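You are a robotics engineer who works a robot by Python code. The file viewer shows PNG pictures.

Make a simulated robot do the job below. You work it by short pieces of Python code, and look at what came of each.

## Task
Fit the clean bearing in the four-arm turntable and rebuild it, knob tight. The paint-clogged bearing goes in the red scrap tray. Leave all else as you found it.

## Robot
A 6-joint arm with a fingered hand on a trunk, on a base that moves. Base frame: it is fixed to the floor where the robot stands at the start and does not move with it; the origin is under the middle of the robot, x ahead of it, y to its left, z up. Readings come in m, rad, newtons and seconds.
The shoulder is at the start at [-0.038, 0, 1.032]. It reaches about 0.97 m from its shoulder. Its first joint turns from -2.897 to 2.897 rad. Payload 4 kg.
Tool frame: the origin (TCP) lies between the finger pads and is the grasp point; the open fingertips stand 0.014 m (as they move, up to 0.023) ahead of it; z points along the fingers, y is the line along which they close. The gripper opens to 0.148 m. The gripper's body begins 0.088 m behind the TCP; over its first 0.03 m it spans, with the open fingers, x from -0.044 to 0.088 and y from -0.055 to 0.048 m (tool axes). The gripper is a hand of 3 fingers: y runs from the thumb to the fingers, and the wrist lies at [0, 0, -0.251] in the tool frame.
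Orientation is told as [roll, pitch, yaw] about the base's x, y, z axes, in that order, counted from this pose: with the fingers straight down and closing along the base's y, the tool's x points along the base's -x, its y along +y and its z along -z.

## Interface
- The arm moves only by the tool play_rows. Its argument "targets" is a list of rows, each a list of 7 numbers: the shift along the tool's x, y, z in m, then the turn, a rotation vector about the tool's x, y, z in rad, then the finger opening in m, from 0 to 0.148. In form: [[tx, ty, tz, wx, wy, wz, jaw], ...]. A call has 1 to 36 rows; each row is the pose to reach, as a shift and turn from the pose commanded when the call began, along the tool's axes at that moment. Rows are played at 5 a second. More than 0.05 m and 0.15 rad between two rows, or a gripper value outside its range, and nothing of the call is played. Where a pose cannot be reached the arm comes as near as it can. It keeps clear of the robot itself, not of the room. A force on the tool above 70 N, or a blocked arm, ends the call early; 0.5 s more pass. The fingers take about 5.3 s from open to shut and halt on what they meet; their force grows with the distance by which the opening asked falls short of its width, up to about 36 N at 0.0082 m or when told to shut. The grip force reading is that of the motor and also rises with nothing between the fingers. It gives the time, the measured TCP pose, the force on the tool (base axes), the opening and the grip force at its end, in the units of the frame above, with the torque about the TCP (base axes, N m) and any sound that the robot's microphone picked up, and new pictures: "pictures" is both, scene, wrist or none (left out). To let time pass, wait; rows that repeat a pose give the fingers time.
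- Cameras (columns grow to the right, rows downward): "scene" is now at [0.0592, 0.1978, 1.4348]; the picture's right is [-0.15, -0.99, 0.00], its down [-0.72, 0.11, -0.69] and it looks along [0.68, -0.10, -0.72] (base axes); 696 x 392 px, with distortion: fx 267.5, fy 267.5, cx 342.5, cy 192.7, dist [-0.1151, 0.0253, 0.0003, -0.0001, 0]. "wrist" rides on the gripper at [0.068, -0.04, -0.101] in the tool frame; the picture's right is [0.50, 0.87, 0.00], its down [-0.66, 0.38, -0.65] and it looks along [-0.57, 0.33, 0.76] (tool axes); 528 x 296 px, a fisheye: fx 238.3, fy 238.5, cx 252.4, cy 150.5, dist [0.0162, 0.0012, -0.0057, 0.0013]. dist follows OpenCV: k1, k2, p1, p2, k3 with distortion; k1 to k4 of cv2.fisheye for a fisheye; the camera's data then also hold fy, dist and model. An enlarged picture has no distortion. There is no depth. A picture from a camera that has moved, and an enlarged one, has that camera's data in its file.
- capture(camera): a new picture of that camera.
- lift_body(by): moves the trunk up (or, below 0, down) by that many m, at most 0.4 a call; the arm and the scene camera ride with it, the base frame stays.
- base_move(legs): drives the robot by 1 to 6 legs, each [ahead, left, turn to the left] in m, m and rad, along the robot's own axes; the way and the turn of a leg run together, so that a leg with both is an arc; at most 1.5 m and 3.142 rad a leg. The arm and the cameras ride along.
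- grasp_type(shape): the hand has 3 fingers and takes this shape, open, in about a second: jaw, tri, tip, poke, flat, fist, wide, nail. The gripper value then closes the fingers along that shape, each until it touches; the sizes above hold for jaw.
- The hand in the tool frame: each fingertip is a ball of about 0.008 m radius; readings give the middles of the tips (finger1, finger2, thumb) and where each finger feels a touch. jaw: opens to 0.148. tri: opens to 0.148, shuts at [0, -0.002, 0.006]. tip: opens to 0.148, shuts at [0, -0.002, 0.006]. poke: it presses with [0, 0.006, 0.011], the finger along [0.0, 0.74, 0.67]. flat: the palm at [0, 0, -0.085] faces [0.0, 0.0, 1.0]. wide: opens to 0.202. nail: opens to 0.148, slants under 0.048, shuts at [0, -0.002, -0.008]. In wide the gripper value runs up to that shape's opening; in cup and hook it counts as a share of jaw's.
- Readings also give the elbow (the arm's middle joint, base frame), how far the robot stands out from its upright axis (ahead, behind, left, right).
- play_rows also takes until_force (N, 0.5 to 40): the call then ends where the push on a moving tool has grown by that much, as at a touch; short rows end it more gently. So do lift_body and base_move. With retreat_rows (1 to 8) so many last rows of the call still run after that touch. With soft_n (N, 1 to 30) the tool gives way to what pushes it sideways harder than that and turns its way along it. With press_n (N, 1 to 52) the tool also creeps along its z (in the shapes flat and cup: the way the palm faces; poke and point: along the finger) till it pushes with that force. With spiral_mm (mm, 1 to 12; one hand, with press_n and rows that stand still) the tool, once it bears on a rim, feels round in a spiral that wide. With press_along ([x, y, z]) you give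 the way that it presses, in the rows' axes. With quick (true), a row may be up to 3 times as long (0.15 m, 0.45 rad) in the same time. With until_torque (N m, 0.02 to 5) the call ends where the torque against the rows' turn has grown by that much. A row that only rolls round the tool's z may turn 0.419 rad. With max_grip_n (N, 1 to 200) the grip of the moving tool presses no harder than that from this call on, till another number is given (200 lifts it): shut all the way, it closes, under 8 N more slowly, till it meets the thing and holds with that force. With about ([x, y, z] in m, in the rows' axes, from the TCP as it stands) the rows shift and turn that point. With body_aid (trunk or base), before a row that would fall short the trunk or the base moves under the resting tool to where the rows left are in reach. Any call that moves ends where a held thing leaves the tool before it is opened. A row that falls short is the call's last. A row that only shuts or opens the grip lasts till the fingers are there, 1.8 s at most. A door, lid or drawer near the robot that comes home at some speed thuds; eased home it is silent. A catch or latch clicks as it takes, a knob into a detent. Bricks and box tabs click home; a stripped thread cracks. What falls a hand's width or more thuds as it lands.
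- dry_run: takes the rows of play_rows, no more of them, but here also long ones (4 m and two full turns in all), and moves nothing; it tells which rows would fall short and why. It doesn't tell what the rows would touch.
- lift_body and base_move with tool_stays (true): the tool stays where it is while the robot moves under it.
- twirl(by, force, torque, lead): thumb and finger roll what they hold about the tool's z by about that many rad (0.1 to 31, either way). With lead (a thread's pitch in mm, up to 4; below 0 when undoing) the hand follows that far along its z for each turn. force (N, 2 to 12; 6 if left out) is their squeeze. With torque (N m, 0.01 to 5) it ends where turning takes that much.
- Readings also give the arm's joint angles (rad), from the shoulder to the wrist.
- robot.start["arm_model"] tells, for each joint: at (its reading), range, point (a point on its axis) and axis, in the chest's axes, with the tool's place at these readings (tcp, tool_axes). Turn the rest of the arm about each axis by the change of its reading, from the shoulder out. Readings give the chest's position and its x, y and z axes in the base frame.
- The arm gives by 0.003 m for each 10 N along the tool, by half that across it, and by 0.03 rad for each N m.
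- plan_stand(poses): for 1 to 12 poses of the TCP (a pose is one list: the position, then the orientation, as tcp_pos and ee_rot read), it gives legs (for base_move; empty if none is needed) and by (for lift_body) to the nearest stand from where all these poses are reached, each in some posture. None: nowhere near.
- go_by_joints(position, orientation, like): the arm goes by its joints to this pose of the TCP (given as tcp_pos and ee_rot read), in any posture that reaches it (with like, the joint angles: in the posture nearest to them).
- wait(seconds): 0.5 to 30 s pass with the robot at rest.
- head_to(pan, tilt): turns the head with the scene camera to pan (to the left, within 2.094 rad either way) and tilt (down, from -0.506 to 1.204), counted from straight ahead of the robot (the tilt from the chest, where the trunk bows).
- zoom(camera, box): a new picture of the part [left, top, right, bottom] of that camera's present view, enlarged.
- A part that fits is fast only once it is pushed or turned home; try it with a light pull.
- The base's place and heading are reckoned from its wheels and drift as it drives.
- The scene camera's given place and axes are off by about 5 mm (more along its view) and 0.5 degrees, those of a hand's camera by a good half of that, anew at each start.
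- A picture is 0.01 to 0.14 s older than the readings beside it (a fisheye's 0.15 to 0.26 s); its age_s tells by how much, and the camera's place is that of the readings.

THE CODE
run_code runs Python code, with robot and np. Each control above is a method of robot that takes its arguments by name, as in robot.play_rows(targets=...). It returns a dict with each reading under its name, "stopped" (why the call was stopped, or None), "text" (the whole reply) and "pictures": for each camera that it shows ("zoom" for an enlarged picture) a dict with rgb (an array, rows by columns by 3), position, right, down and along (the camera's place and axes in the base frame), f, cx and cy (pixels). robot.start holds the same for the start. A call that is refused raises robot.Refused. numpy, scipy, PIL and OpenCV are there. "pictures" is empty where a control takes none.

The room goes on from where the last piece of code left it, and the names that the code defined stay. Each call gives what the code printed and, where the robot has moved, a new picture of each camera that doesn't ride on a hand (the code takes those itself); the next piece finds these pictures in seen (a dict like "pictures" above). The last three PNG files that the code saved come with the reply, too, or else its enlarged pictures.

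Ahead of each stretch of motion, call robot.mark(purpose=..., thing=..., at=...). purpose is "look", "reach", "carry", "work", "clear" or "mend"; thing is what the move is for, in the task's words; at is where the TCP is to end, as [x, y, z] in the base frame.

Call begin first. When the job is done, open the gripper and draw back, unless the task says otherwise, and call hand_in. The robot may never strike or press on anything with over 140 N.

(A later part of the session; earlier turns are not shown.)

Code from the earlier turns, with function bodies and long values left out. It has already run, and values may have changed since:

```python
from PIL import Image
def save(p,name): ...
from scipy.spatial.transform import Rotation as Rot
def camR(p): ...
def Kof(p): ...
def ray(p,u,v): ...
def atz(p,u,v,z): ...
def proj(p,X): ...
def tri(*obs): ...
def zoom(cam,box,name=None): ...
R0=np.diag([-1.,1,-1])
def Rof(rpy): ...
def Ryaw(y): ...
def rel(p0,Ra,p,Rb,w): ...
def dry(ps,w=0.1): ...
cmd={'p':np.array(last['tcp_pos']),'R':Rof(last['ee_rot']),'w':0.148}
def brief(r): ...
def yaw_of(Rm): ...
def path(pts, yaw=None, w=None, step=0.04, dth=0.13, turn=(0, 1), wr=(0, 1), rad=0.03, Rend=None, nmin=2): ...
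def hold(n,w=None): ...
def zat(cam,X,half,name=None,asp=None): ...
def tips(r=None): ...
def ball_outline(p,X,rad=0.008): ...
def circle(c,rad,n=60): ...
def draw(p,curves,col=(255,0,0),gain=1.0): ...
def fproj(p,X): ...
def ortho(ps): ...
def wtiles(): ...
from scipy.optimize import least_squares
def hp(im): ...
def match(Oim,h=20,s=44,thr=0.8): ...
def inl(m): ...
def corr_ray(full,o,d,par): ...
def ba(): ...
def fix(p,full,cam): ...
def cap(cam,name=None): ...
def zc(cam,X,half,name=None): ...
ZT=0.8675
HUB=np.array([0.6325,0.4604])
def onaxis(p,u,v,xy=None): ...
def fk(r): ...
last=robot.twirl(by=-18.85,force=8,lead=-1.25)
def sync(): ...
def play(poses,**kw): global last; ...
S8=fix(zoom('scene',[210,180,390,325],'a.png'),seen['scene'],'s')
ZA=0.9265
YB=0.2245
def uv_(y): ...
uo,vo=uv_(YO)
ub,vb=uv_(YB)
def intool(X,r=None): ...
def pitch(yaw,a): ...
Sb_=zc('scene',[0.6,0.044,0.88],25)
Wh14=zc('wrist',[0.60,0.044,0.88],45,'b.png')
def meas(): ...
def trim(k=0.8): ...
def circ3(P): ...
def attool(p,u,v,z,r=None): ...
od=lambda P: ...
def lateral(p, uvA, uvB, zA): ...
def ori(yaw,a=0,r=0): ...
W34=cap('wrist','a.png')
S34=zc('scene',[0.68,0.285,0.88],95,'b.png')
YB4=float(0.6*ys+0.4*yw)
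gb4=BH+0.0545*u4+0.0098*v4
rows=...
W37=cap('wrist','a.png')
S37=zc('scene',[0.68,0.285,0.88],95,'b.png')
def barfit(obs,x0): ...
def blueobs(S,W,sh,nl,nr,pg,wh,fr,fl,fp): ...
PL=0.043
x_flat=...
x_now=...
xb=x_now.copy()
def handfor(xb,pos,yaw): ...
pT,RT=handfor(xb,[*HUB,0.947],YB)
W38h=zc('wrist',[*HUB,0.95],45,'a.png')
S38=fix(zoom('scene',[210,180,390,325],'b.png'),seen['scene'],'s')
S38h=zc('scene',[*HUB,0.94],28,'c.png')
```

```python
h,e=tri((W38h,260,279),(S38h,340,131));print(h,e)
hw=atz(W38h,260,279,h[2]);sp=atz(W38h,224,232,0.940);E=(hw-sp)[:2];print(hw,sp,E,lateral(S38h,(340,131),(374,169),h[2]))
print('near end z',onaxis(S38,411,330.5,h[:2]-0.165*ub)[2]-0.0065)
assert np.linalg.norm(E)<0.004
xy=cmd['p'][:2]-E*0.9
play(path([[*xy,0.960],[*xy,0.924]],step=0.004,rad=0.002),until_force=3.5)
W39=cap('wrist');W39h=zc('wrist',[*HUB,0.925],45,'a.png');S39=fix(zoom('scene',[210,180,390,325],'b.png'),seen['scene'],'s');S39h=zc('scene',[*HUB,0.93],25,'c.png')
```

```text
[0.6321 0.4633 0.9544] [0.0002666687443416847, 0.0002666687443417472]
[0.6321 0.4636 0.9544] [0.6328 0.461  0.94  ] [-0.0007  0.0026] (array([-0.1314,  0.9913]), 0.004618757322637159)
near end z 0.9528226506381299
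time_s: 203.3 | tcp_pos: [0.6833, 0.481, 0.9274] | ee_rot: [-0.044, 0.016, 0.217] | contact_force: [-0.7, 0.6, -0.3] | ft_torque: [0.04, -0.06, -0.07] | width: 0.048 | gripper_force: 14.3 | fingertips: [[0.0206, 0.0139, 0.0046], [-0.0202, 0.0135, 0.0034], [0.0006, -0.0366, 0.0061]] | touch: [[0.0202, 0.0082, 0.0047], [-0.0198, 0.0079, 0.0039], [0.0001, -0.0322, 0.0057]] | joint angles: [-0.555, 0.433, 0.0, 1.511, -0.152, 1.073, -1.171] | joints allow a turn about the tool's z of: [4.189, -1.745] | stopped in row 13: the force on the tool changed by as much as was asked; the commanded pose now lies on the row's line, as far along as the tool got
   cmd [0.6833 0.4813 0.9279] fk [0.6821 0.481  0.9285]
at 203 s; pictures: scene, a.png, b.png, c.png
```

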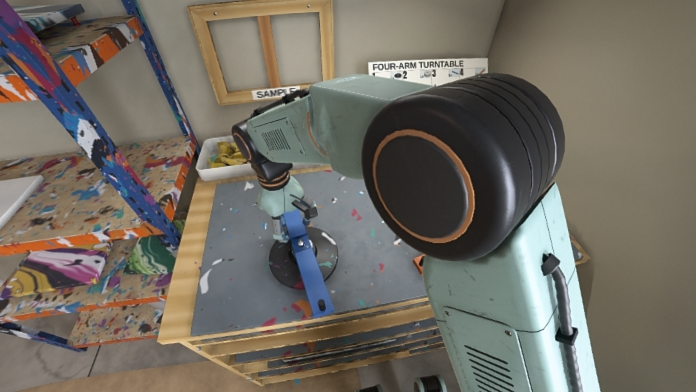

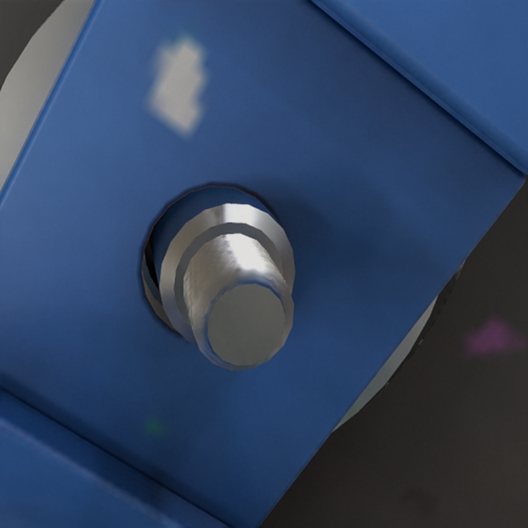

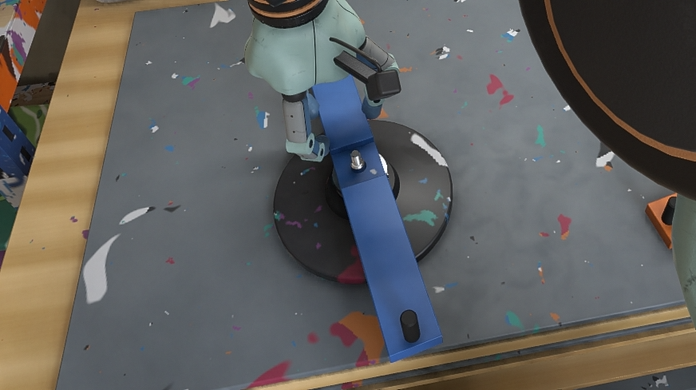

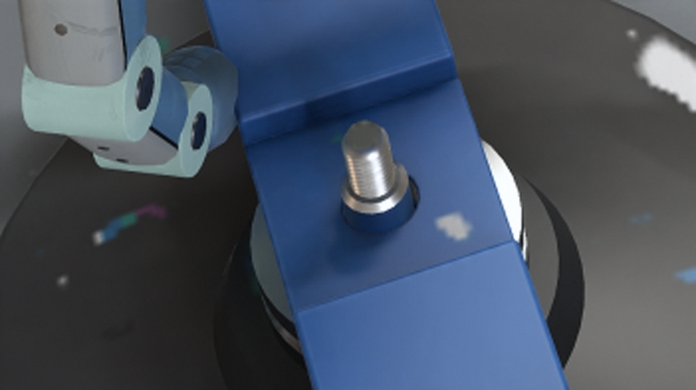

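```python
print(onaxis(S39h,380,204))
OHw=atz(Wh14,188,152,ZT+.013)[:2];OHs=atz(Sb_,387,184,ZT+.013)[:2];OH=(OHw+OHs)/2
le=(atz(S34,487,291,ZT+.013)+atz(S34,520,336,ZT+.013))[:2]/2
YO2=float(np.arctan2(*(OHs-le)[::-1]));print(OHw,OHs,le,YO2,tri((Wh14,188,152),(Sb_,387,184)))
u5,v5=uv_(YO2);go=OH+0.068*u5+0.0098*v5
robot.mark(purpose='clear',thing='blue arm',at=[*xy,0.99])
play(hold(3,0.068))
Srel=fix(zoom('scene',[210,180,390,325]),seen['scene'],'s')
robot.mark(purpose='reach',thing='orange arm',at=[*go,0.885])
play(path([[*xy,0.995],[*go,0.97],[*go,0.905]],Rend=ori(YO2),w=0.068,step=0.045,dth=0.14,turn=(0.12,0.88),rad=0.035))
W40=cap('wrist','a.png');W40h=zc('wrist',[*OH,0.88],45,'b.png');S40=zc('scene',[0.62,0.27,0.89],150,'c.png')
```

```text
[0.6325 0.4603 0.9182]
[0.595  0.0439] [0.5958 0.0419] [0.5588 0.2046] -1.347079687049167 (array([0.5945, 0.0436, 0.883 ]), [2.5088310995070694e-05, 2.508831099519577e-05])
time_s: 204.6 | tcp_pos: [0.683, 0.4793, 0.9277] | ee_rot: [-0.046, 0.017, 0.22] | contact_force: [-0.1, 0.1, -0.7] | mean force: [-0.02, 0.09, 0.26] | ft_torque: [0.03, 0.04, 0.0] | width: 0.0688 | gripper_force: 0.0 | fingertips: [[0.0369, 0.0219, 0.0063], [-0.0368, 0.0209, 0.0055], [-0.0003, -0.0417, 0.0062]] | joint angles: [-0.555, 0.435, 0.0, 1.511, -0.154, 1.073, -1.171] | joints allow a turn about the tool's z of: [4.189, -1.745]
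   cmd [0.6833 0.4813 0.9279] fk [0.6822 0.4807 0.9275]
time_s: 208.7 | tcp_pos: [0.619, -0.0212, 0.9054] | ee_rot: [-0.001, 0.0, -1.349] | contact_force: [1.1, 0.3, -0.6] | ft_torque: [-0.03, 0.01, -0.01] | width: 0.0687 | gripper_force: 0.1 | fingertips: [[0.0369, 0.0209, 0.0057], [-0.0368, 0.0209, 0.0055], [-0.0003, -0.0417, 0.0062]] | joint angles: [0.545, 0.286, 0.0, 1.834, 0.126, 0.864, -0.843] | joints allow a turn about the tool's z of: [3.84, -2.094]
   cmd [ 0.6201 -0.0212  0.905 ] fk [ 0.6192 -0.0222  0.9068]
at 209 s; pictures: scene, a.png, b.png, c.png
```

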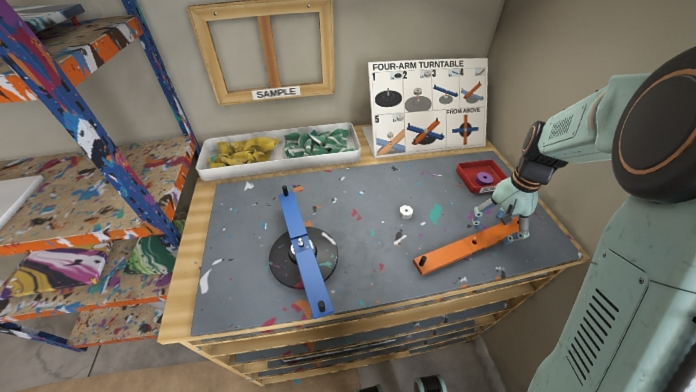

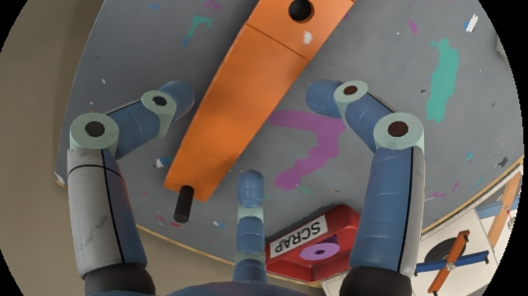

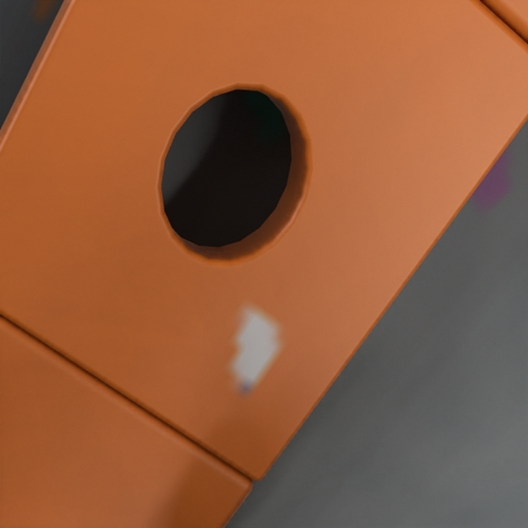

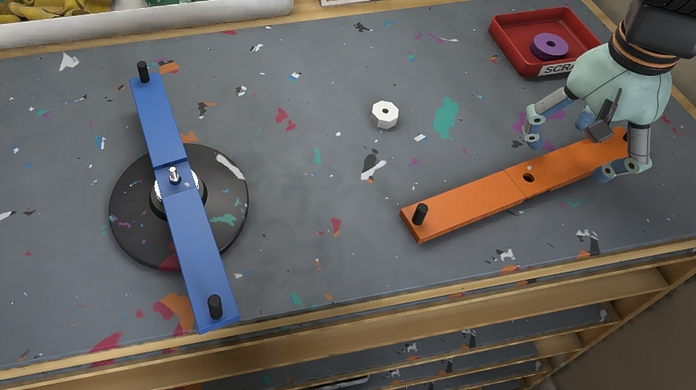

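```python
hw=atz(W40h,235,173,ZT+.013);print(hw,intool(hw),[intool(atz(W40,*uv,ZT+.013)) for uv in [(164,186),(207,202)]])
OH=0.6*hw[:2]+0.4*OH;go=OH+0.066*u5+0.0098*v5;trim(0.5)
play(path([[*go,0.8855]],step=0.006,w=0.065),until_force=4)
play(hold(3,0.046),max_grip_n=15)
print(tips())
W41=cap('wrist','a.png');W41z=zc('wrist',cmd['p'],80,'c.png')
```

```text
[0.5957 0.043  0.8805] [ 0.0678 -0.0085  0.0249] [array([-0.0995, -0.0283,  0.0249]), array([-0.0995,  0.0126,  0.0249])]
time_s: 209.9 | tcp_pos: [0.6191, -0.0187, 0.8863] | ee_rot: [-0.001, -0.002, -1.349] | contact_force: [-0.3, 0.3, 0.4] | ft_torque: [0.0, 0.01, -0.01] | width: 0.0657 | gripper_force: 0.1 | fingertips: [[0.0355, 0.0209, 0.0059], [-0.0346, 0.0205, 0.0055], [0.0, -0.041, 0.0064]] | joint angles: [0.536, 0.316, 0.0, 1.855, 0.129, 0.813, -0.841] | joints allow a turn about the tool's z of: [3.84, -2.094]
   cmd [ 0.6198 -0.0192  0.8855] fk [ 0.6193 -0.02    0.886 ]
time_s: 211.8 | tcp_pos: [0.6189, -0.0187, 0.8864] | ee_rot: [-0.003, -0.002, -1.349] | contact_force: [0.3, -0.1, -1.0] | mean force: [-0.15, 0.01, -0.03] | ft_torque: [-0.04, -0.02, 0.0] | width: 0.0481 | gripper_force: 9.4 | fingertips: [[0.0173, 0.0163, 0.0015], [-0.0159, 0.0158, 0.0031], [0.0, -0.0341, 0.0064]] | touch: [[0.0168, 0.0104, 0.003], [-0.0163, 0.01, 0.0029], [0.0005, -0.0293, 0.0057]] | joint angles: [0.534, 0.316, 0.0, 1.855, 0.127, 0.813, -0.841] | joints allow a turn about the tool's z of: [3.84, -2.094]
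   cmd [ 0.6198 -0.0192  0.8855] fk [ 0.6197 -0.0194  0.886 ]
[[ 0.631   0.0018  0.8848]
 [ 0.6378 -0.0307  0.8833]
 [ 0.5856 -0.0262  0.8801]]
at 212 s; pictures: scene, a.png, c.png
```

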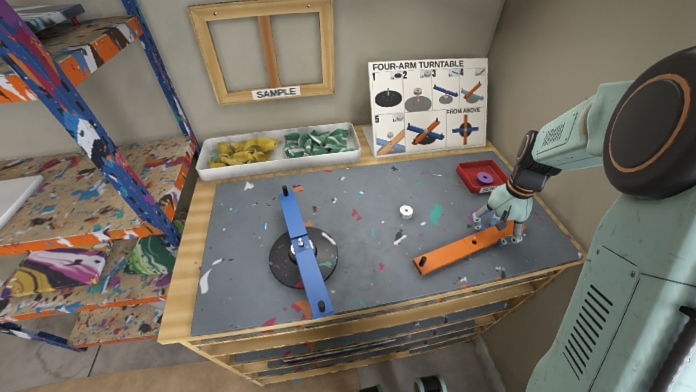

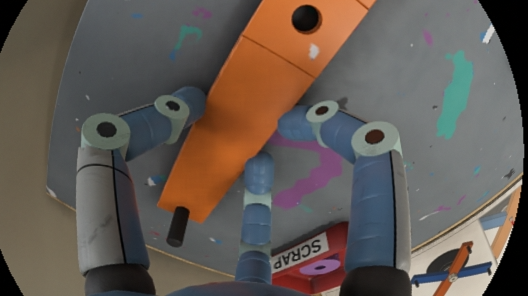

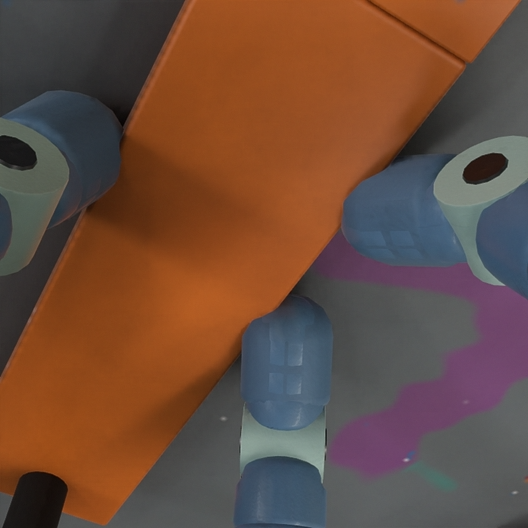

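```python
rows=[(np.r_[go,z],ori(YO2,a,r),0.046) for z,a,r in [(0.8845,-0.012,0.022),(0.883,-0.024,0.044),(0.8815,-0.033,0.06),(0.880,-0.033,0.06),(0.879,-0.033,0.06),(0.879,-0.033,0.06),(0.879,-0.033,0.06)]]
play(rows)
print(tips())
W42=cap('wrist','a.png');W42z=zc('wrist',np.array(last['tcp_pos']),80,'c.png');S42=zc('scene',[0.6,0.06,0.88],80,'b.png')
```

```text
time_s: 213.3 | tcp_pos: [0.6205, -0.0187, 0.882] | ee_rot: [-0.058, -0.033, -1.346] | contact_force: [0.0, -0.1, 10.3] | mean force: [0.07, -0.13, 10.11] | ft_torque: [0.02, 0.08, 0.0] | width: 0.0477 | gripper_force: 7.9 | fingertips: [[0.0184, 0.016, 0.0029], [-0.018, 0.0162, 0.003], [0.0, -0.0341, 0.0064]] | touch: [[0.0176, 0.0113, 0.0049], [-0.0174, 0.0109, 0.0032], [-0.0004, -0.029, 0.006]] | joint angles: [0.499, 0.332, 0.0, 1.838, 0.031, 0.831, -0.74] | joints allow a turn about the tool's z of: [3.665, -2.269]
   cmd [ 0.6198 -0.0192  0.879 ] fk [ 0.6198 -0.0193  0.8816]
[[ 0.6318  0.0026  0.8776]
 [ 0.6401 -0.0328  0.8787]
 [ 0.587  -0.0265  0.8776]]
at 213 s; pictures: scene, a.png, c.png, b.png
```

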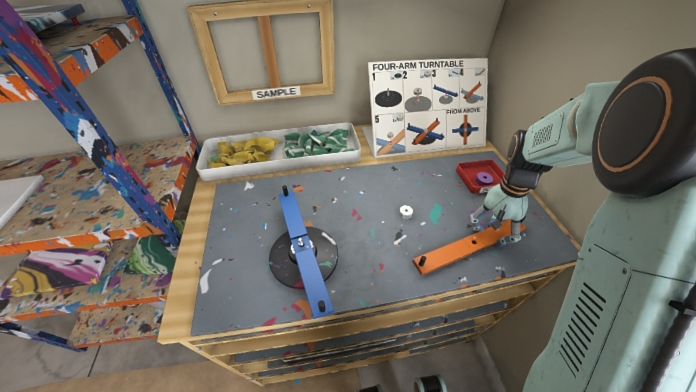

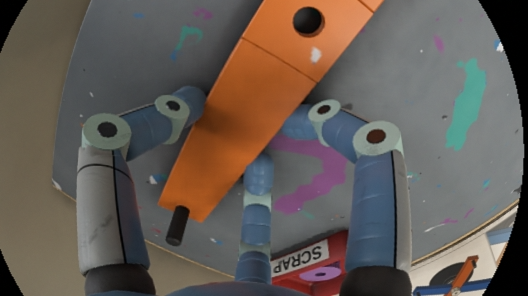

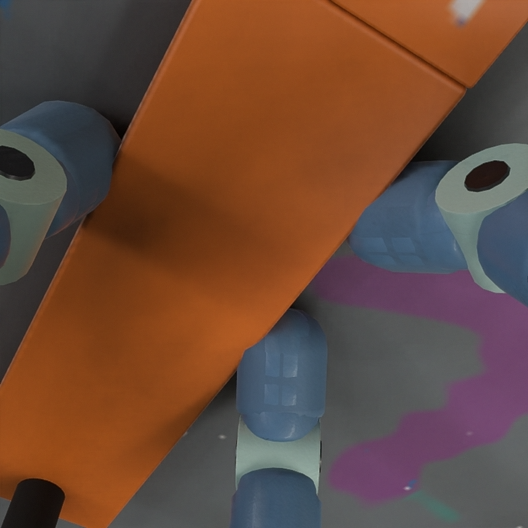

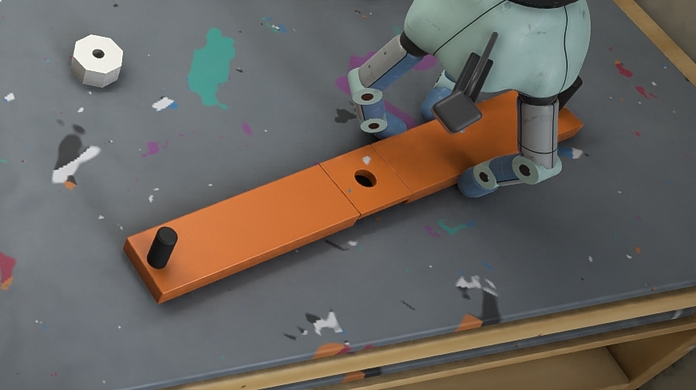

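```python
play(hold(2,0.0));print(tips())
robot.mark(purpose='carry',thing='orange arm',at=[*(HUB+0.066*uo+0.011*vo),0.927])
if tips()[:,2].max()<0.8805:
    rows=[(np.r_[go,z],ori(YO2,a,0.06),0.0) for z,a in [(0.8815,-0.033),(0.8835,-0.015),(0.8855,0.01),(0.8885,0.035),(0.8925,0.04),(0.8965,0.04),(0.899,0.04),(0.899,0.04)]]
    play(rows)
W43=cap('wrist','a.png');S43=zc('scene',[0.6,0.06,0.88],80,'b.png');S43t=fix(zoom('scene',[210,180,390,325],'c.png'),seen['scene'],'s')
```

```text
time_s: 213.9 | tcp_pos: [0.6205, -0.0187, 0.8815] | ee_rot: [-0.06, -0.033, -1.347] | contact_force: [-0.4, -0.7, 9.7] | mean force: [0.04, 0.0, 10.08] | ft_torque: [-0.04, 0.11, -0.02] | width: 0.0472 | gripper_force: 15.0 | fingertips: [[0.0166, 0.0163, 0.0023], [-0.0159, 0.0159, 0.0027], [-0.0004, -0.0339, 0.0064]] | touch: [[0.017, 0.0117, 0.0031], [-0.0155, 0.0094, 0.0032], [-0.0004, -0.029, 0.0058]] | joint angles: [0.499, 0.333, 0.0, 1.836, 0.031, 0.831, -0.74] | joints allow a turn about the tool's z of: [3.665, -2.269]
   cmd [ 0.6198 -0.0192  0.879 ] fk [ 0.6206 -0.0196  0.8815]
[[ 0.6326  0.001   0.8777]
 [ 0.6394 -0.0308  0.8784]
 [ 0.5873 -0.0268  0.8772]]
time_s: 215.6 | tcp_pos: [0.6203, -0.0192, 0.8988] | ee_rot: [-0.058, 0.035, -1.349] | contact_force: [0.5, 0.5, -1.9] | ft_torque: [-0.12, -0.04, 0.02] | width: 0.0466 | gripper_force: 15.1 | fingertips: [[0.0154, 0.0162, 0.002], [-0.0145, 0.0161, 0.0023], [0.0002, -0.0347, 0.0064]] | touch: [[0.0149, 0.0093, 0.0032], [-0.0153, 0.011, 0.003], [0.0001, -0.0294, 0.0061]] | joint angles: [0.532, 0.332, 0.0, 1.78, 0.101, 0.939, -0.819] | joints allow a turn about the tool's z of: [3.84, -2.094]
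   cmd [ 0.6198 -0.0192  0.899 ] fk [ 0.6203 -0.0197  0.8991]
at 216 s; pictures: scene, a.png, b.png, c.png
```

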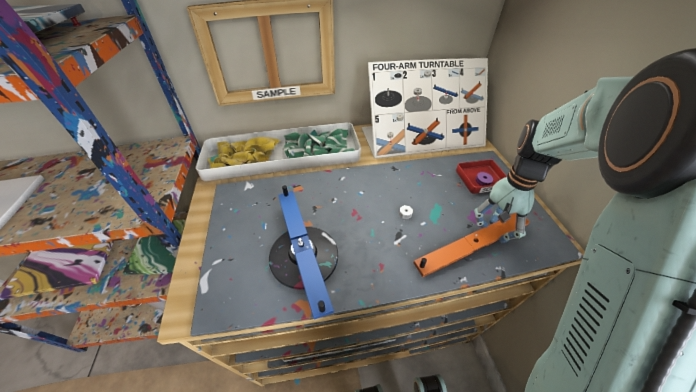

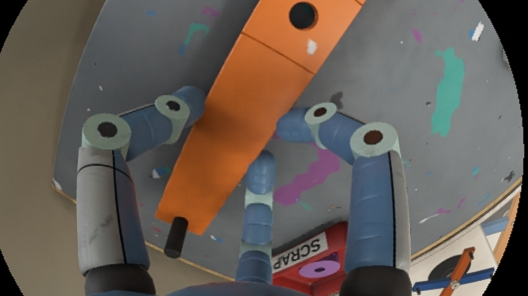

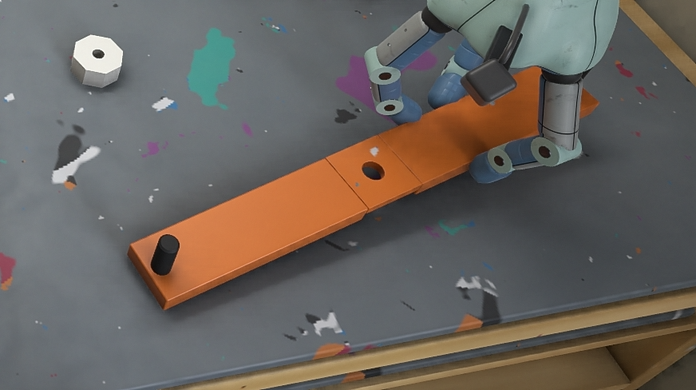

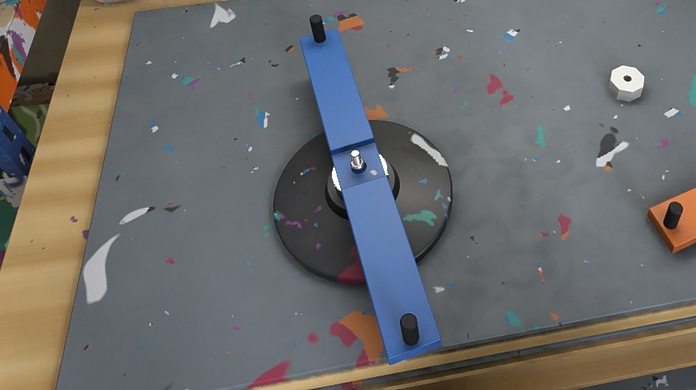

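```python
def orobs(S,W,sh,nl,nr,pg,wh,fr,fl,fp,sfr=None):
    o=[(S,sh,(0,0,.013),.5),(S,nl,(-.165,.0195,.013),1),(S,nr,(-.165,-.0195,.013),1),(S,pg,(-.153,0,PL),1),(W,wh,(0,0,.013),1),(W,fr,(.165,-.02,.013),1),(W,fl,(.165,.02,.013),1),(W,fp,(.153,0,PL),1)]
    if sfr: o.append((S,sfr,(.165,-.0195,.013),1))
    return o
xo_flat=barfit(orobs(S42,W42,(365.5,178.5),(125,237),(163,293),(166,234),(308,21),(158,206),(202,222),(174,241),(584,121)),[0.596,0.043,0.868,0,0,-1.347])
xo_now=barfit(orobs(S43,W43,(373,171),(129,245),(167,300),(168,241),(303,16),(155,215),(200,235),(172,253),(599,100)),[0.596,0.043,0.878,0,0,-1.347])
b1=atz(S43t,440,341,ZA);b2=atz(S43t,337,29,ZA);b3=atz(S43t,388,358,ZA);b4=atz(S43t,300,38,ZA)
print(np.arctan2(*(b2-b1)[1::-1]),np.arctan2(*(b4-b3)[1::-1]),np.arctan2(*(atz(S43t,316,19,0.955)-atz(S43t,409,321,0.955))[1::-1]),np.arctan2(*(atz(S8,312,20,0.955)-atz(S8,413,320,0.955))[1::-1]))
```

```text
pos [0.5961 0.0431 0.8678] roll,pitch,yaw [-0.0355 -0.0118 -1.3467] rms 1.37
pos [0.5949 0.0423 0.8789] roll,pitch,yaw [-0.0028 -0.0808 -1.3327] rms 1.4
0.20280203219056375 0.2028400843897582 0.20462902209150208 0.22628496631795209
at 216 s; pictures: none, as the robot has not moved
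```

```python
play(path([[*go,0.915]],Rend=ori(YO2,0.115,0.07),step=0.005,dth=0.025)+[(np.r_[go,0.915],ori(YO2,0.115,0.07),0.0)])
W44=cap('wrist','a.png');S44=zc('scene',[0.6,0.06,0.88],80,'b.png');W44z=zc('wrist',np.array(last['tcp_pos']),80,'c.png')
```

```text
time_s: 216.8 | tcp_pos: [0.619, -0.0192, 0.9146] | ee_rot: [-0.068, 0.114, -1.347] | contact_force: [-0.6, -0.3, -1.8] | ft_torque: [-0.12, -0.02, 0.0] | width: 0.0462 | gripper_force: 14.7 | fingertips: [[0.0152, 0.0149, 0.0018], [-0.0141, 0.0166, 0.0014], [0.0002, -0.0347, 0.0064]] | touch: [[0.0148, 0.0104, 0.0017], [-0.0144, 0.0101, 0.0036], [-0.0002, -0.0292, 0.0059]] | joint angles: [0.56, 0.349, 0.0, 1.709, 0.15, 1.061, -0.871] | joints allow a turn about the tool's z of: [3.84, -2.094]
   cmd [ 0.6198 -0.0192  0.915 ] fk [ 0.6202 -0.0191  0.9145]
at 217 s; pictures: scene, a.png, b.png, c.png
```

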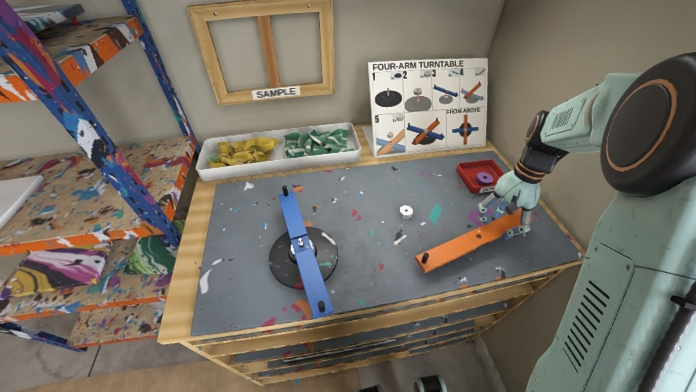

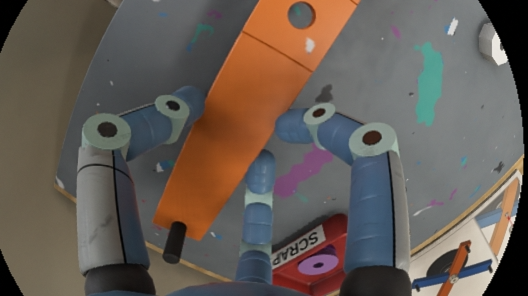

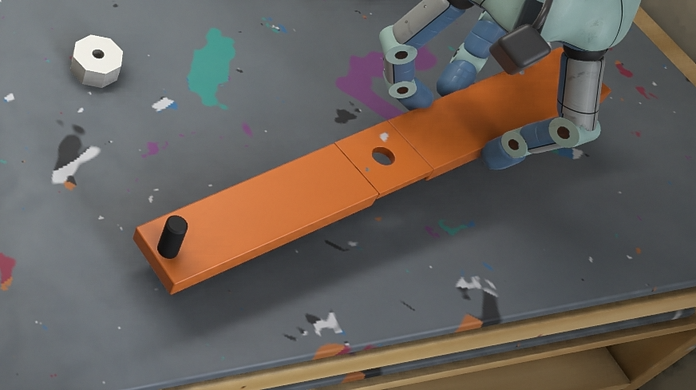

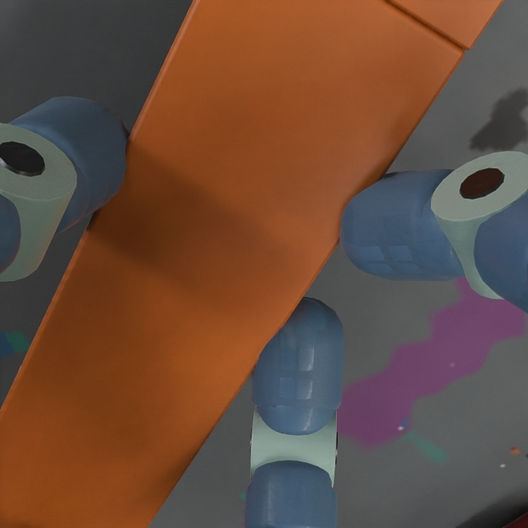

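```python
xo2=barfit(orobs(S44,W44,(383,156),(134,230),(174,285),(176,222),(301,15),(153,221),(199,240),(171,259),(611,88)),[0.596,0.043,0.898,0,0,-1.347])
def inbar(x,P): return (np.array(P)-x[:3])@Rot.from_euler('xyz',x[3:]).as_matrix()
print(inbar(xo2,tips()))
print(inbar(xo_flat,[[0.6318,0.0026,0.8776],[0.6401,-0.0328,0.8787],[0.587,-0.0265,0.8776]]))
ims=[np.clip(np.asarray(p['rgb'])[100:400,220:520]*1.5,0,255).astype(np.uint8) for p in (W41z,W42z,W44z)]
Image.fromarray(np.hstack(ims)).resize((1800,600),Image.BICUBIC).save('a.png')
p=zc('scene',tips()[0],16,'b.png')
```

```text
pos [0.5936 0.0437 0.8967] roll,pitch,yaw [-0.0374 -0.052  -1.3284] rms 1.43
[[ 0.0528  0.024   0.015 ]
 [ 0.0818  0.0254  0.0105]
 [ 0.0665 -0.0259  0.0095]]
[[ 0.0475  0.0255  0.0101]
 [ 0.0839  0.0257  0.0108]
 [ 0.066  -0.0246  0.0081]]
at 217 s; pictures: a.png, b.png
```

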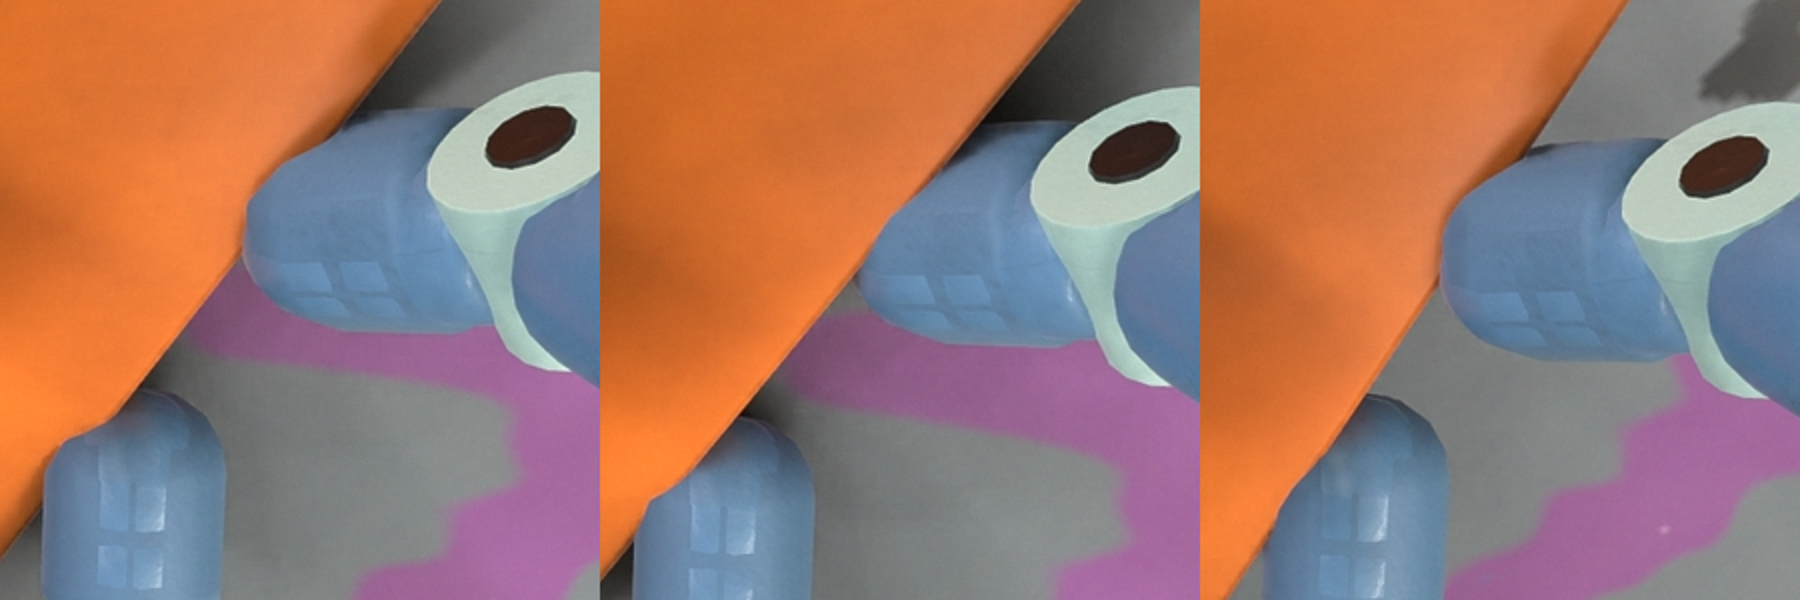

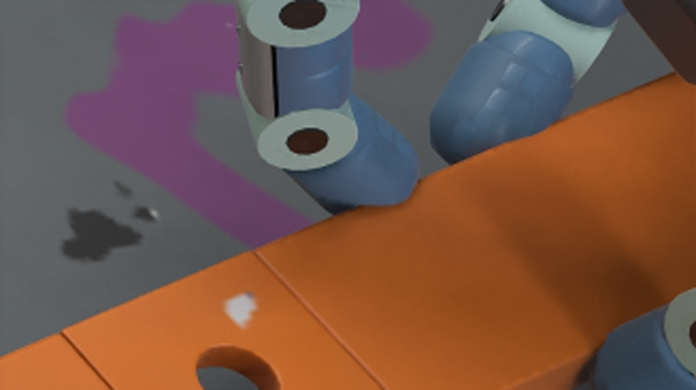

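```python
robot.mark(purpose='mend',thing='orange arm',at=[*(OH+0.047*u5+0.011*v5),0.885])
play(path([[*go,0.882]],Rend=ori(YO2,0.09,0.065),step=0.005,turn=(0.7,1)),until_force=5)
z=cmd['p'][2]
play(hold(1,0.056)+[(np.r_[go,max(z,0.886)+0.001],ori(YO2,0.04,0.03),0.068),(np.r_[go,0.888],ori(YO2),0.068),(np.r_[go,0.888],ori(YO2),0.068)])
W45=cap('wrist','a.png');S45=zc('scene',[0.6,0.06,0.88],80,'b.png');W45h=zc('wrist',[*OH,0.88],45,'c.png')
```

```text
time_s: 218.6 | tcp_pos: [0.6201, -0.0181, 0.8832] | ee_rot: [-0.061, 0.094, -1.345] | contact_force: [0.5, -0.4, 1.2] | ft_torque: [-0.04, 0.03, 0.03] | width: 0.0465 | gripper_force: 15.3 | fingertips: [[0.0155, 0.0148, 0.0012], [-0.0156, 0.0153, 0.0027], [0.0002, -0.0347, 0.0064]] | touch: [[0.014, 0.0097, 0.0029], [-0.0153, 0.0101, 0.0037], [0.0, -0.0302, 0.0057]] | joint angles: [0.548, 0.382, 0.0, 1.756, 0.148, 0.96, -0.867] | joints allow a turn about the tool's z of: [3.84, -2.094]
   cmd [ 0.6198 -0.0192  0.882 ] fk [ 0.6201 -0.0185  0.883 ]
time_s: 221.2 | tcp_pos: [0.6196, -0.0192, 0.8879] | ee_rot: [-0.004, 0.003, -1.345] | contact_force: [-0.3, 0.1, 0.2] | ft_torque: [0.01, -0.02, -0.01] | width: 0.0683 | gripper_force: 0.0 | fingertips: [[0.0361, 0.02, 0.0049], [-0.0369, 0.0225, 0.0057], [0.0005, -0.042, 0.0058]] | joint angles: [0.538, 0.314, 0.0, 1.854, 0.129, 0.822, -0.85] | joints allow a turn about the tool's z of: [3.84, -2.094]
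   cmd [ 0.6198 -0.0192  0.888 ] fk [ 0.6188 -0.0193  0.887 ]
at 221 s; pictures: scene, a.png, b.png, c.png
```

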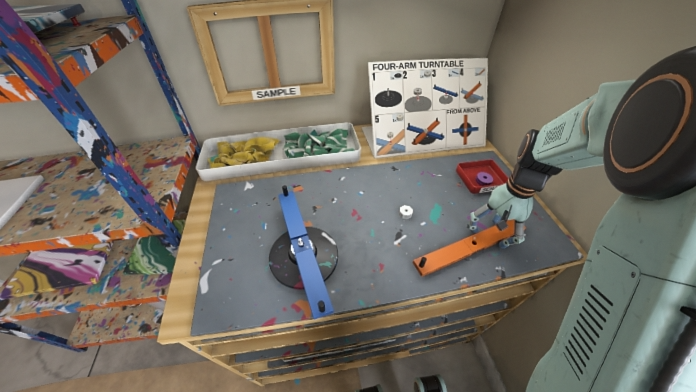

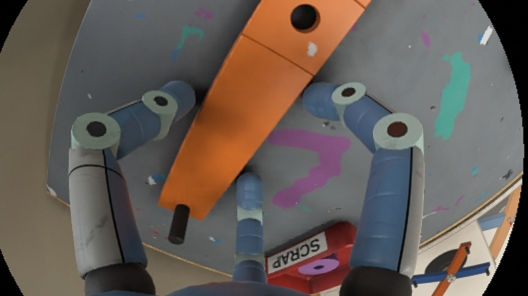

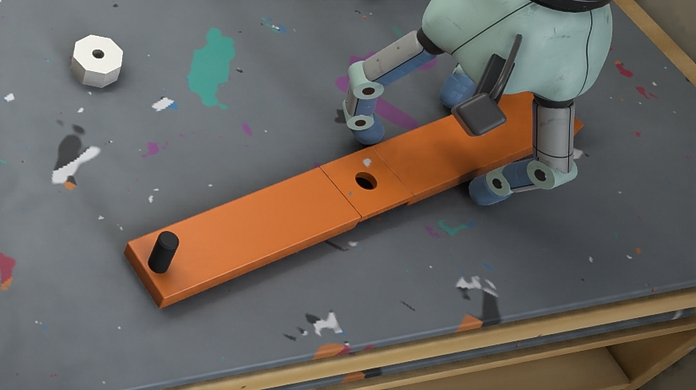

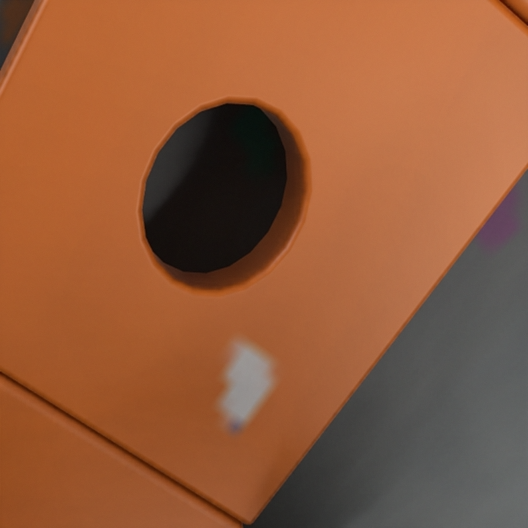

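```python
xf=barfit(orobs(S45,W45,(366.5,181),(126,241),(164,298),(168,238),(305,18),(159,205),(204,220),(176,239.5),(584,123)),[0.596,0.043,0.868,0,0,-1.347])
hw=atz(W45h,225,196,ZT+.013);print(hw,intool(hw))
OH=(hw[:2]+xf[:2])/2;YO3=float(xf[5]);u6,v6=uv_(YO3);go=OH+0.050*u6+0.012*v6
play(path([[*go,0.8853]],Rend=ori(YO3),step=0.008)+[(np.r_[go,0.8853],ori(YO3),0.068)])
play(hold(3,0.045),max_grip_n=17)
print(tips())
W46z=zc('wrist',cmd['p'],80,'c.png')
```

```text
pos [0.5943 0.0438 0.8684] roll,pitch,yaw [-0.0151 -0.007  -1.3416] rms 1.36
[0.5945 0.0441 0.8805] [ 0.0673 -0.0102  0.0076]
time_s: 222.0 | tcp_pos: [0.6169, -0.0019, 0.8842] | ee_rot: [-0.004, 0.001, -1.345] | contact_force: [1.0, -0.4, 0.4] | ft_torque: [-0.03, -0.01, -0.01] | width: 0.0676 | gripper_force: 0.0 | fingertips: [[0.0361, 0.0211, 0.0051], [-0.0362, 0.0206, 0.006], [0.0005, -0.042, 0.0058]] | touch: [-, [-0.0374, 0.0209, 0.0152], -] | joint angles: [0.506, 0.293, 0.0, 1.894, 0.124, 0.798, -0.819] | joints allow a turn about the tool's z of: [3.84, -2.094]
   cmd [ 0.6174 -0.002   0.8853] fk [ 0.6169 -0.0016  0.8848]
time_s: 223.3 | tcp_pos: [0.6171, -0.002, 0.8839] | ee_rot: [-0.004, 0.003, -1.345] | contact_force: [0.3, 0.1, -0.6] | mean force: [-0.05, -0.04, 0.47] | ft_torque: [0.01, 0.01, -0.02] | width: 0.0483 | gripper_force: 15.7 | fingertips: [[0.0165, 0.0143, 0.0018], [-0.0163, 0.0157, 0.0026], [-0.0002, -0.0348, 0.0064]] | touch: [[0.0169, 0.0093, 0.0024], [-0.0161, 0.0101, 0.003], [-0.0001, -0.0315, 0.0052]] | joint angles: [0.506, 0.295, 0.0, 1.892, 0.126, 0.801, -0.819] | joints allow a turn about the tool's z of: [3.84, -2.094]
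   cmd [ 0.6174 -0.002   0.8853] fk [ 0.617  -0.0013  0.8843]
[[ 0.6273  0.0173  0.8821]
 [ 0.636  -0.0144  0.8812]
 [ 0.5832 -0.01    0.8776]]
at 223 s; pictures: scene, c.png
```

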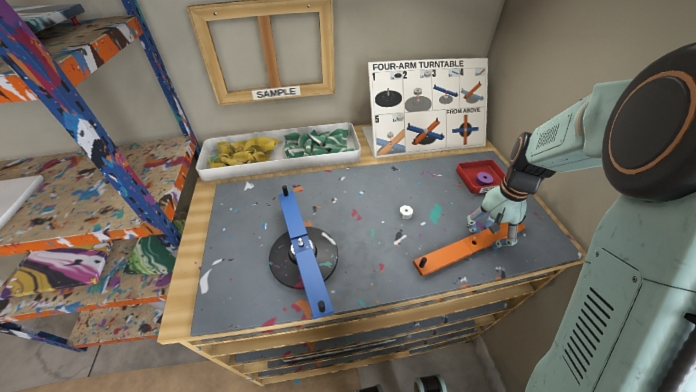

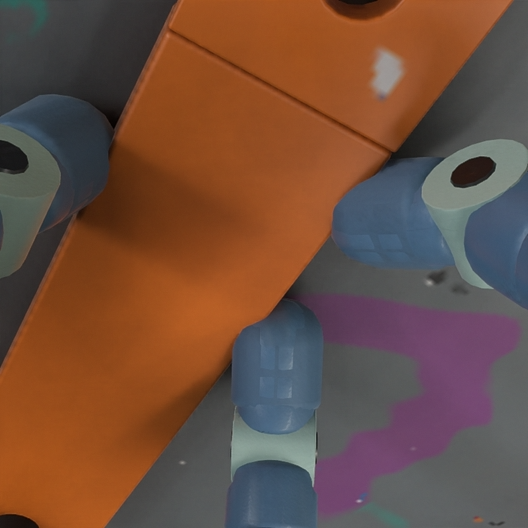

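```python
rows=[(np.r_[go,z],ori(YO3,a,r),0.0) for z,a,r in [(0.8845,-0.014,0.028),(0.883,-0.03,0.056),(0.8815,-0.045,0.085),(0.880,-0.045,0.085),(0.8785,-0.045,0.085),(0.8785,-0.045,0.085),(0.8785,-0.045,0.085)]]
play(rows);print(tips())
W47z=zc('wrist',np.array(last['tcp_pos']),80)
robot.mark(purpose='carry',thing='orange arm',at=[*(HUB+0.05*uo+0.011*vo),0.927])
if tips()[0,2]<0.880:
    rows=[(np.r_[go,z],ori(YO3,a,0.085),0.0) for z,a in [(0.8815,-0.045),(0.8835,-0.03),(0.8855,-0.005),(0.8885,0.02),(0.8925,0.03),(0.8975,0.03),(0.902,0.03),(0.904,0.03),(0.904,0.03)]]
    play(rows)
W48=cap('wrist','a.png');S48=zc('scene',[0.6,0.06,0.88],80,'b.png');W48z=zc('wrist',np.array(last['tcp_pos']),80)
Image.fromarray(np.hstack([W47z['rgb'],W48z['rgb']]).astype(np.uint8)).save('c.png')
```

```text
time_s: 224.9 | tcp_pos: [0.6173, -0.0025, 0.8801] | ee_rot: [-0.088, -0.046, -1.343] | contact_force: [-2.5, -1.2, 10.8] | mean force: [-2.49, -1.36, 10.41] | ft_torque: [-0.02, 0.16, 0.02] | width: 0.0471 | gripper_force: 17.4 | fingertips: [[0.0126, 0.0133, 0.0015], [-0.0131, 0.0135, 0.0003], [0.0003, -0.0357, 0.0058]] | touch: [[0.012, 0.009, 0.004], [-0.0131, 0.009, 0.0031], [0.0, -0.0309, 0.0058]] | joint angles: [0.456, 0.319, 0.0, 1.861, -0.012, 0.834, -0.674] | joints allow a turn about the tool's z of: [3.665, -2.269]
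   cmd [ 0.6174 -0.002   0.8785] fk [ 0.6173 -0.0029  0.8799]
[[ 0.6273  0.0126  0.8769]
 [ 0.6333 -0.0123  0.8792]
 [ 0.5821 -0.0105  0.8774]]
time_s: 227.0 | tcp_pos: [0.6173, -0.0017, 0.9039] | ee_rot: [-0.082, 0.026, -1.339] | contact_force: [-0.7, -0.4, -1.1] | ft_torque: [-0.09, -0.03, 0.0] | width: 0.0462 | gripper_force: 16.9 | fingertips: [[0.0124, 0.0153, 0.0011], [-0.0123, 0.0154, 0.0012], [0.0, -0.0345, 0.006]] | touch: [[0.0117, 0.009, 0.0041], [-0.0125, 0.0095, 0.0037], [-0.0001, -0.0314, 0.0061]] | joint angles: [0.489, 0.305, 0.0, 1.806, 0.065, 0.946, -0.759] | joints allow a turn about the tool's z of: [3.665, -2.269]
   cmd [ 0.6174 -0.002   0.904 ] fk [ 0.6185 -0.0016  0.9032]
at 227 s; pictures: scene, a.png, b.png, c.png
```

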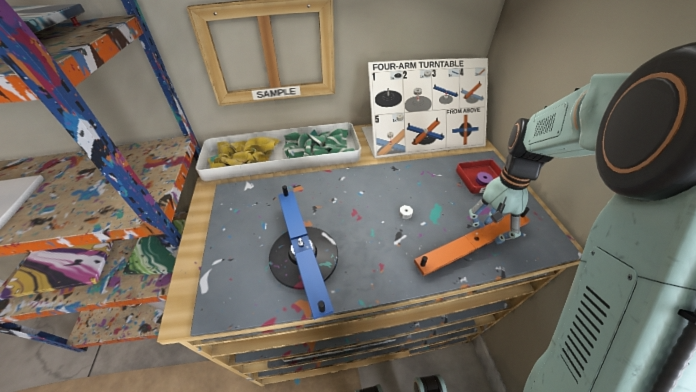

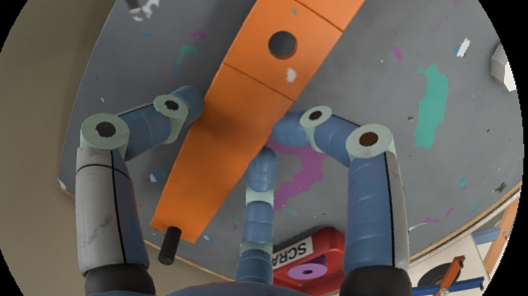

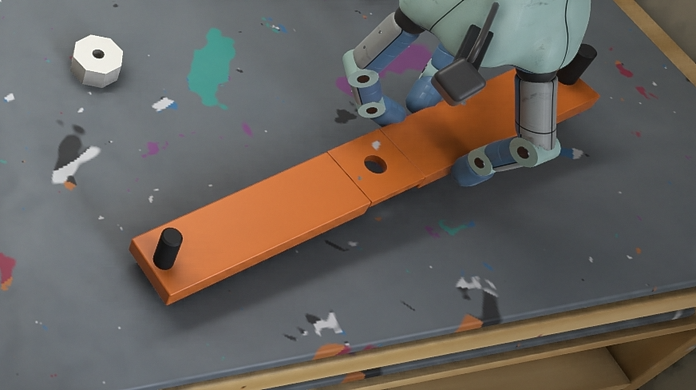

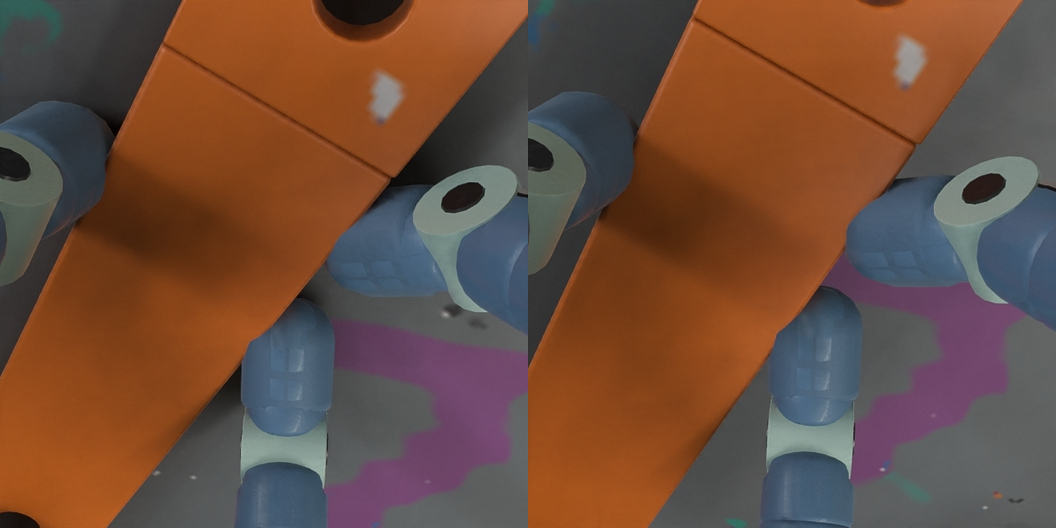

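```python
xo3=barfit(orobs(S48,W48,(375,164.5),(131,240),(170,295),(171,235),(283,45),(150,225),(193,244),(165.5,261),(600,95)),[0.596,0.043,0.888,0,0,-1.347])
print(inbar(xo3,tips()))
A=zoom('wrist',[130,190,220,280])
last=robot.wait(seconds=1.5);brief(last)
B=zoom('wrist',[130,190,220,280])
Image.fromarray(np.hstack([A['rgb'],B['rgb']]).astype(np.uint8)).save('c.png')
```

```text
pos [0.5948 0.0436 0.8861] roll,pitch,yaw [-0.0105 -0.0685 -1.3245] rms 1.3
[[ 0.0382  0.0259  0.0135]
 [ 0.0627  0.0257  0.0111]
 [ 0.0497 -0.0242  0.0111]]
time_s: 228.5 | tcp_pos: [0.6173, -0.0017, 0.9038] | ee_rot: [-0.082, 0.026, -1.339] | contact_force: [0.3, 0.1, -2.2] | mean force: [-0.05, -0.04, -1.86] | ft_torque: [-0.08, -0.01, 0.03] | width: 0.046 | gripper_force: 17.0 | fingertips: [[0.0119, 0.0155, 0.001], [-0.0123, 0.0154, 0.0012], [0.0, -0.0345, 0.006]] | touch: [[0.0124, 0.0088, 0.0047], [-0.0116, 0.011, 0.0035], [-0.0003, -0.0313, 0.0058]] | joint angles: [0.489, 0.305, 0.0, 1.806, 0.065, 0.946, -0.759]
at 229 s; pictures: scene, c.png
```

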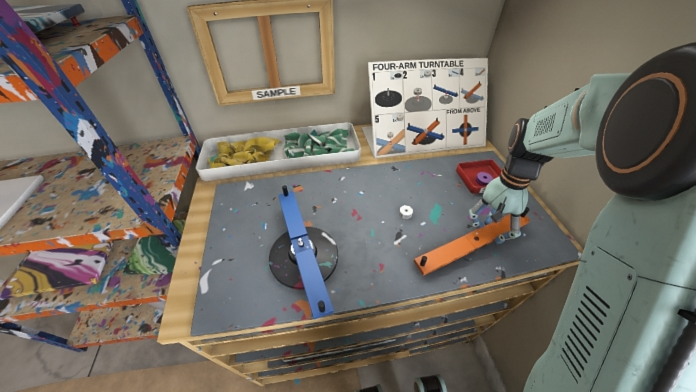

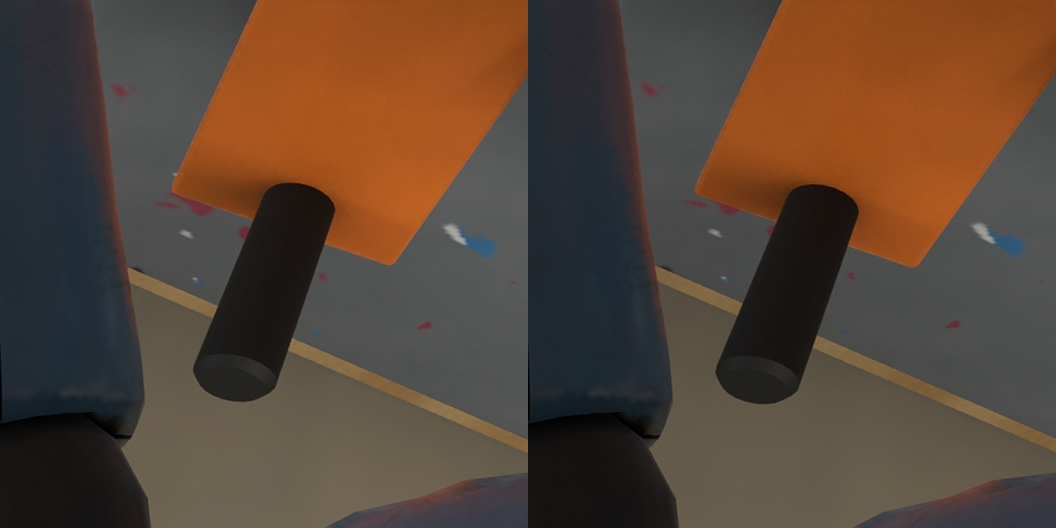

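```python
xb=xo3.copy();xb[3]+=0.018;xb[4]+=0.007;xb[2]-=0.0007;xb[5]-=0.007
YOt=0.2035-np.pi/2
pT,RT=handfor(xb,[*HUB,0.944],YOt);print(pT,Rot.from_matrix(RT@R0).as_euler('xyz'))
play(path([[go[0],go[1]+0.005,0.93],[0.635,0.17,0.975],[pT[0],pT[1],0.975],pT],Rend=RT,step=0.024,turn=(0.0,0.25),rad=0.04))
W49=cap('wrist');W49h=zc('wrist',[*HUB,0.955],45);S49=fix(zoom('scene',[210,180,390,325],'b.png'),seen['scene'],'s');S49h=fix(zoom('scene',[272,222,330,258],'c.png'),seen['scene'],'s')
im=np.zeros((528,1056,3),np.uint8);im[:296,:528]=W49['rgb'];im[:,528:]=W49h['rgb'];Image.fromarray(im).save('a.png')
```

```text
[0.6538 0.413  0.9595] [-0.0932  0.0914 -1.3781]
time_s: 233.4 | tcp_pos: [0.6528, 0.413, 0.9596] | ee_rot: [-0.094, 0.094, -1.382] | contact_force: [0.3, 0.0, -1.3] | ft_torque: [-0.03, -0.02, -0.01] | width: 0.0456 | gripper_force: 16.6 | fingertips: [[0.0119, 0.015, 0.0016], [-0.0123, 0.0154, 0.0012], [0.0, -0.0345, 0.006]] | touch: [[0.0116, 0.0093, 0.0035], [-0.0119, 0.0104, 0.0042], [0.0001, -0.0299, 0.0052]] | joint angles: [-0.389, 0.276, 0.0, 1.663, 0.042, 1.105, 0.168] | joints allow a turn about the tool's z of: [2.793, -3.142]
   cmd [0.6538 0.413  0.9595] fk [0.6541 0.413  0.9583]
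at 233 s; pictures: scene, b.png, c.png, a.png
```

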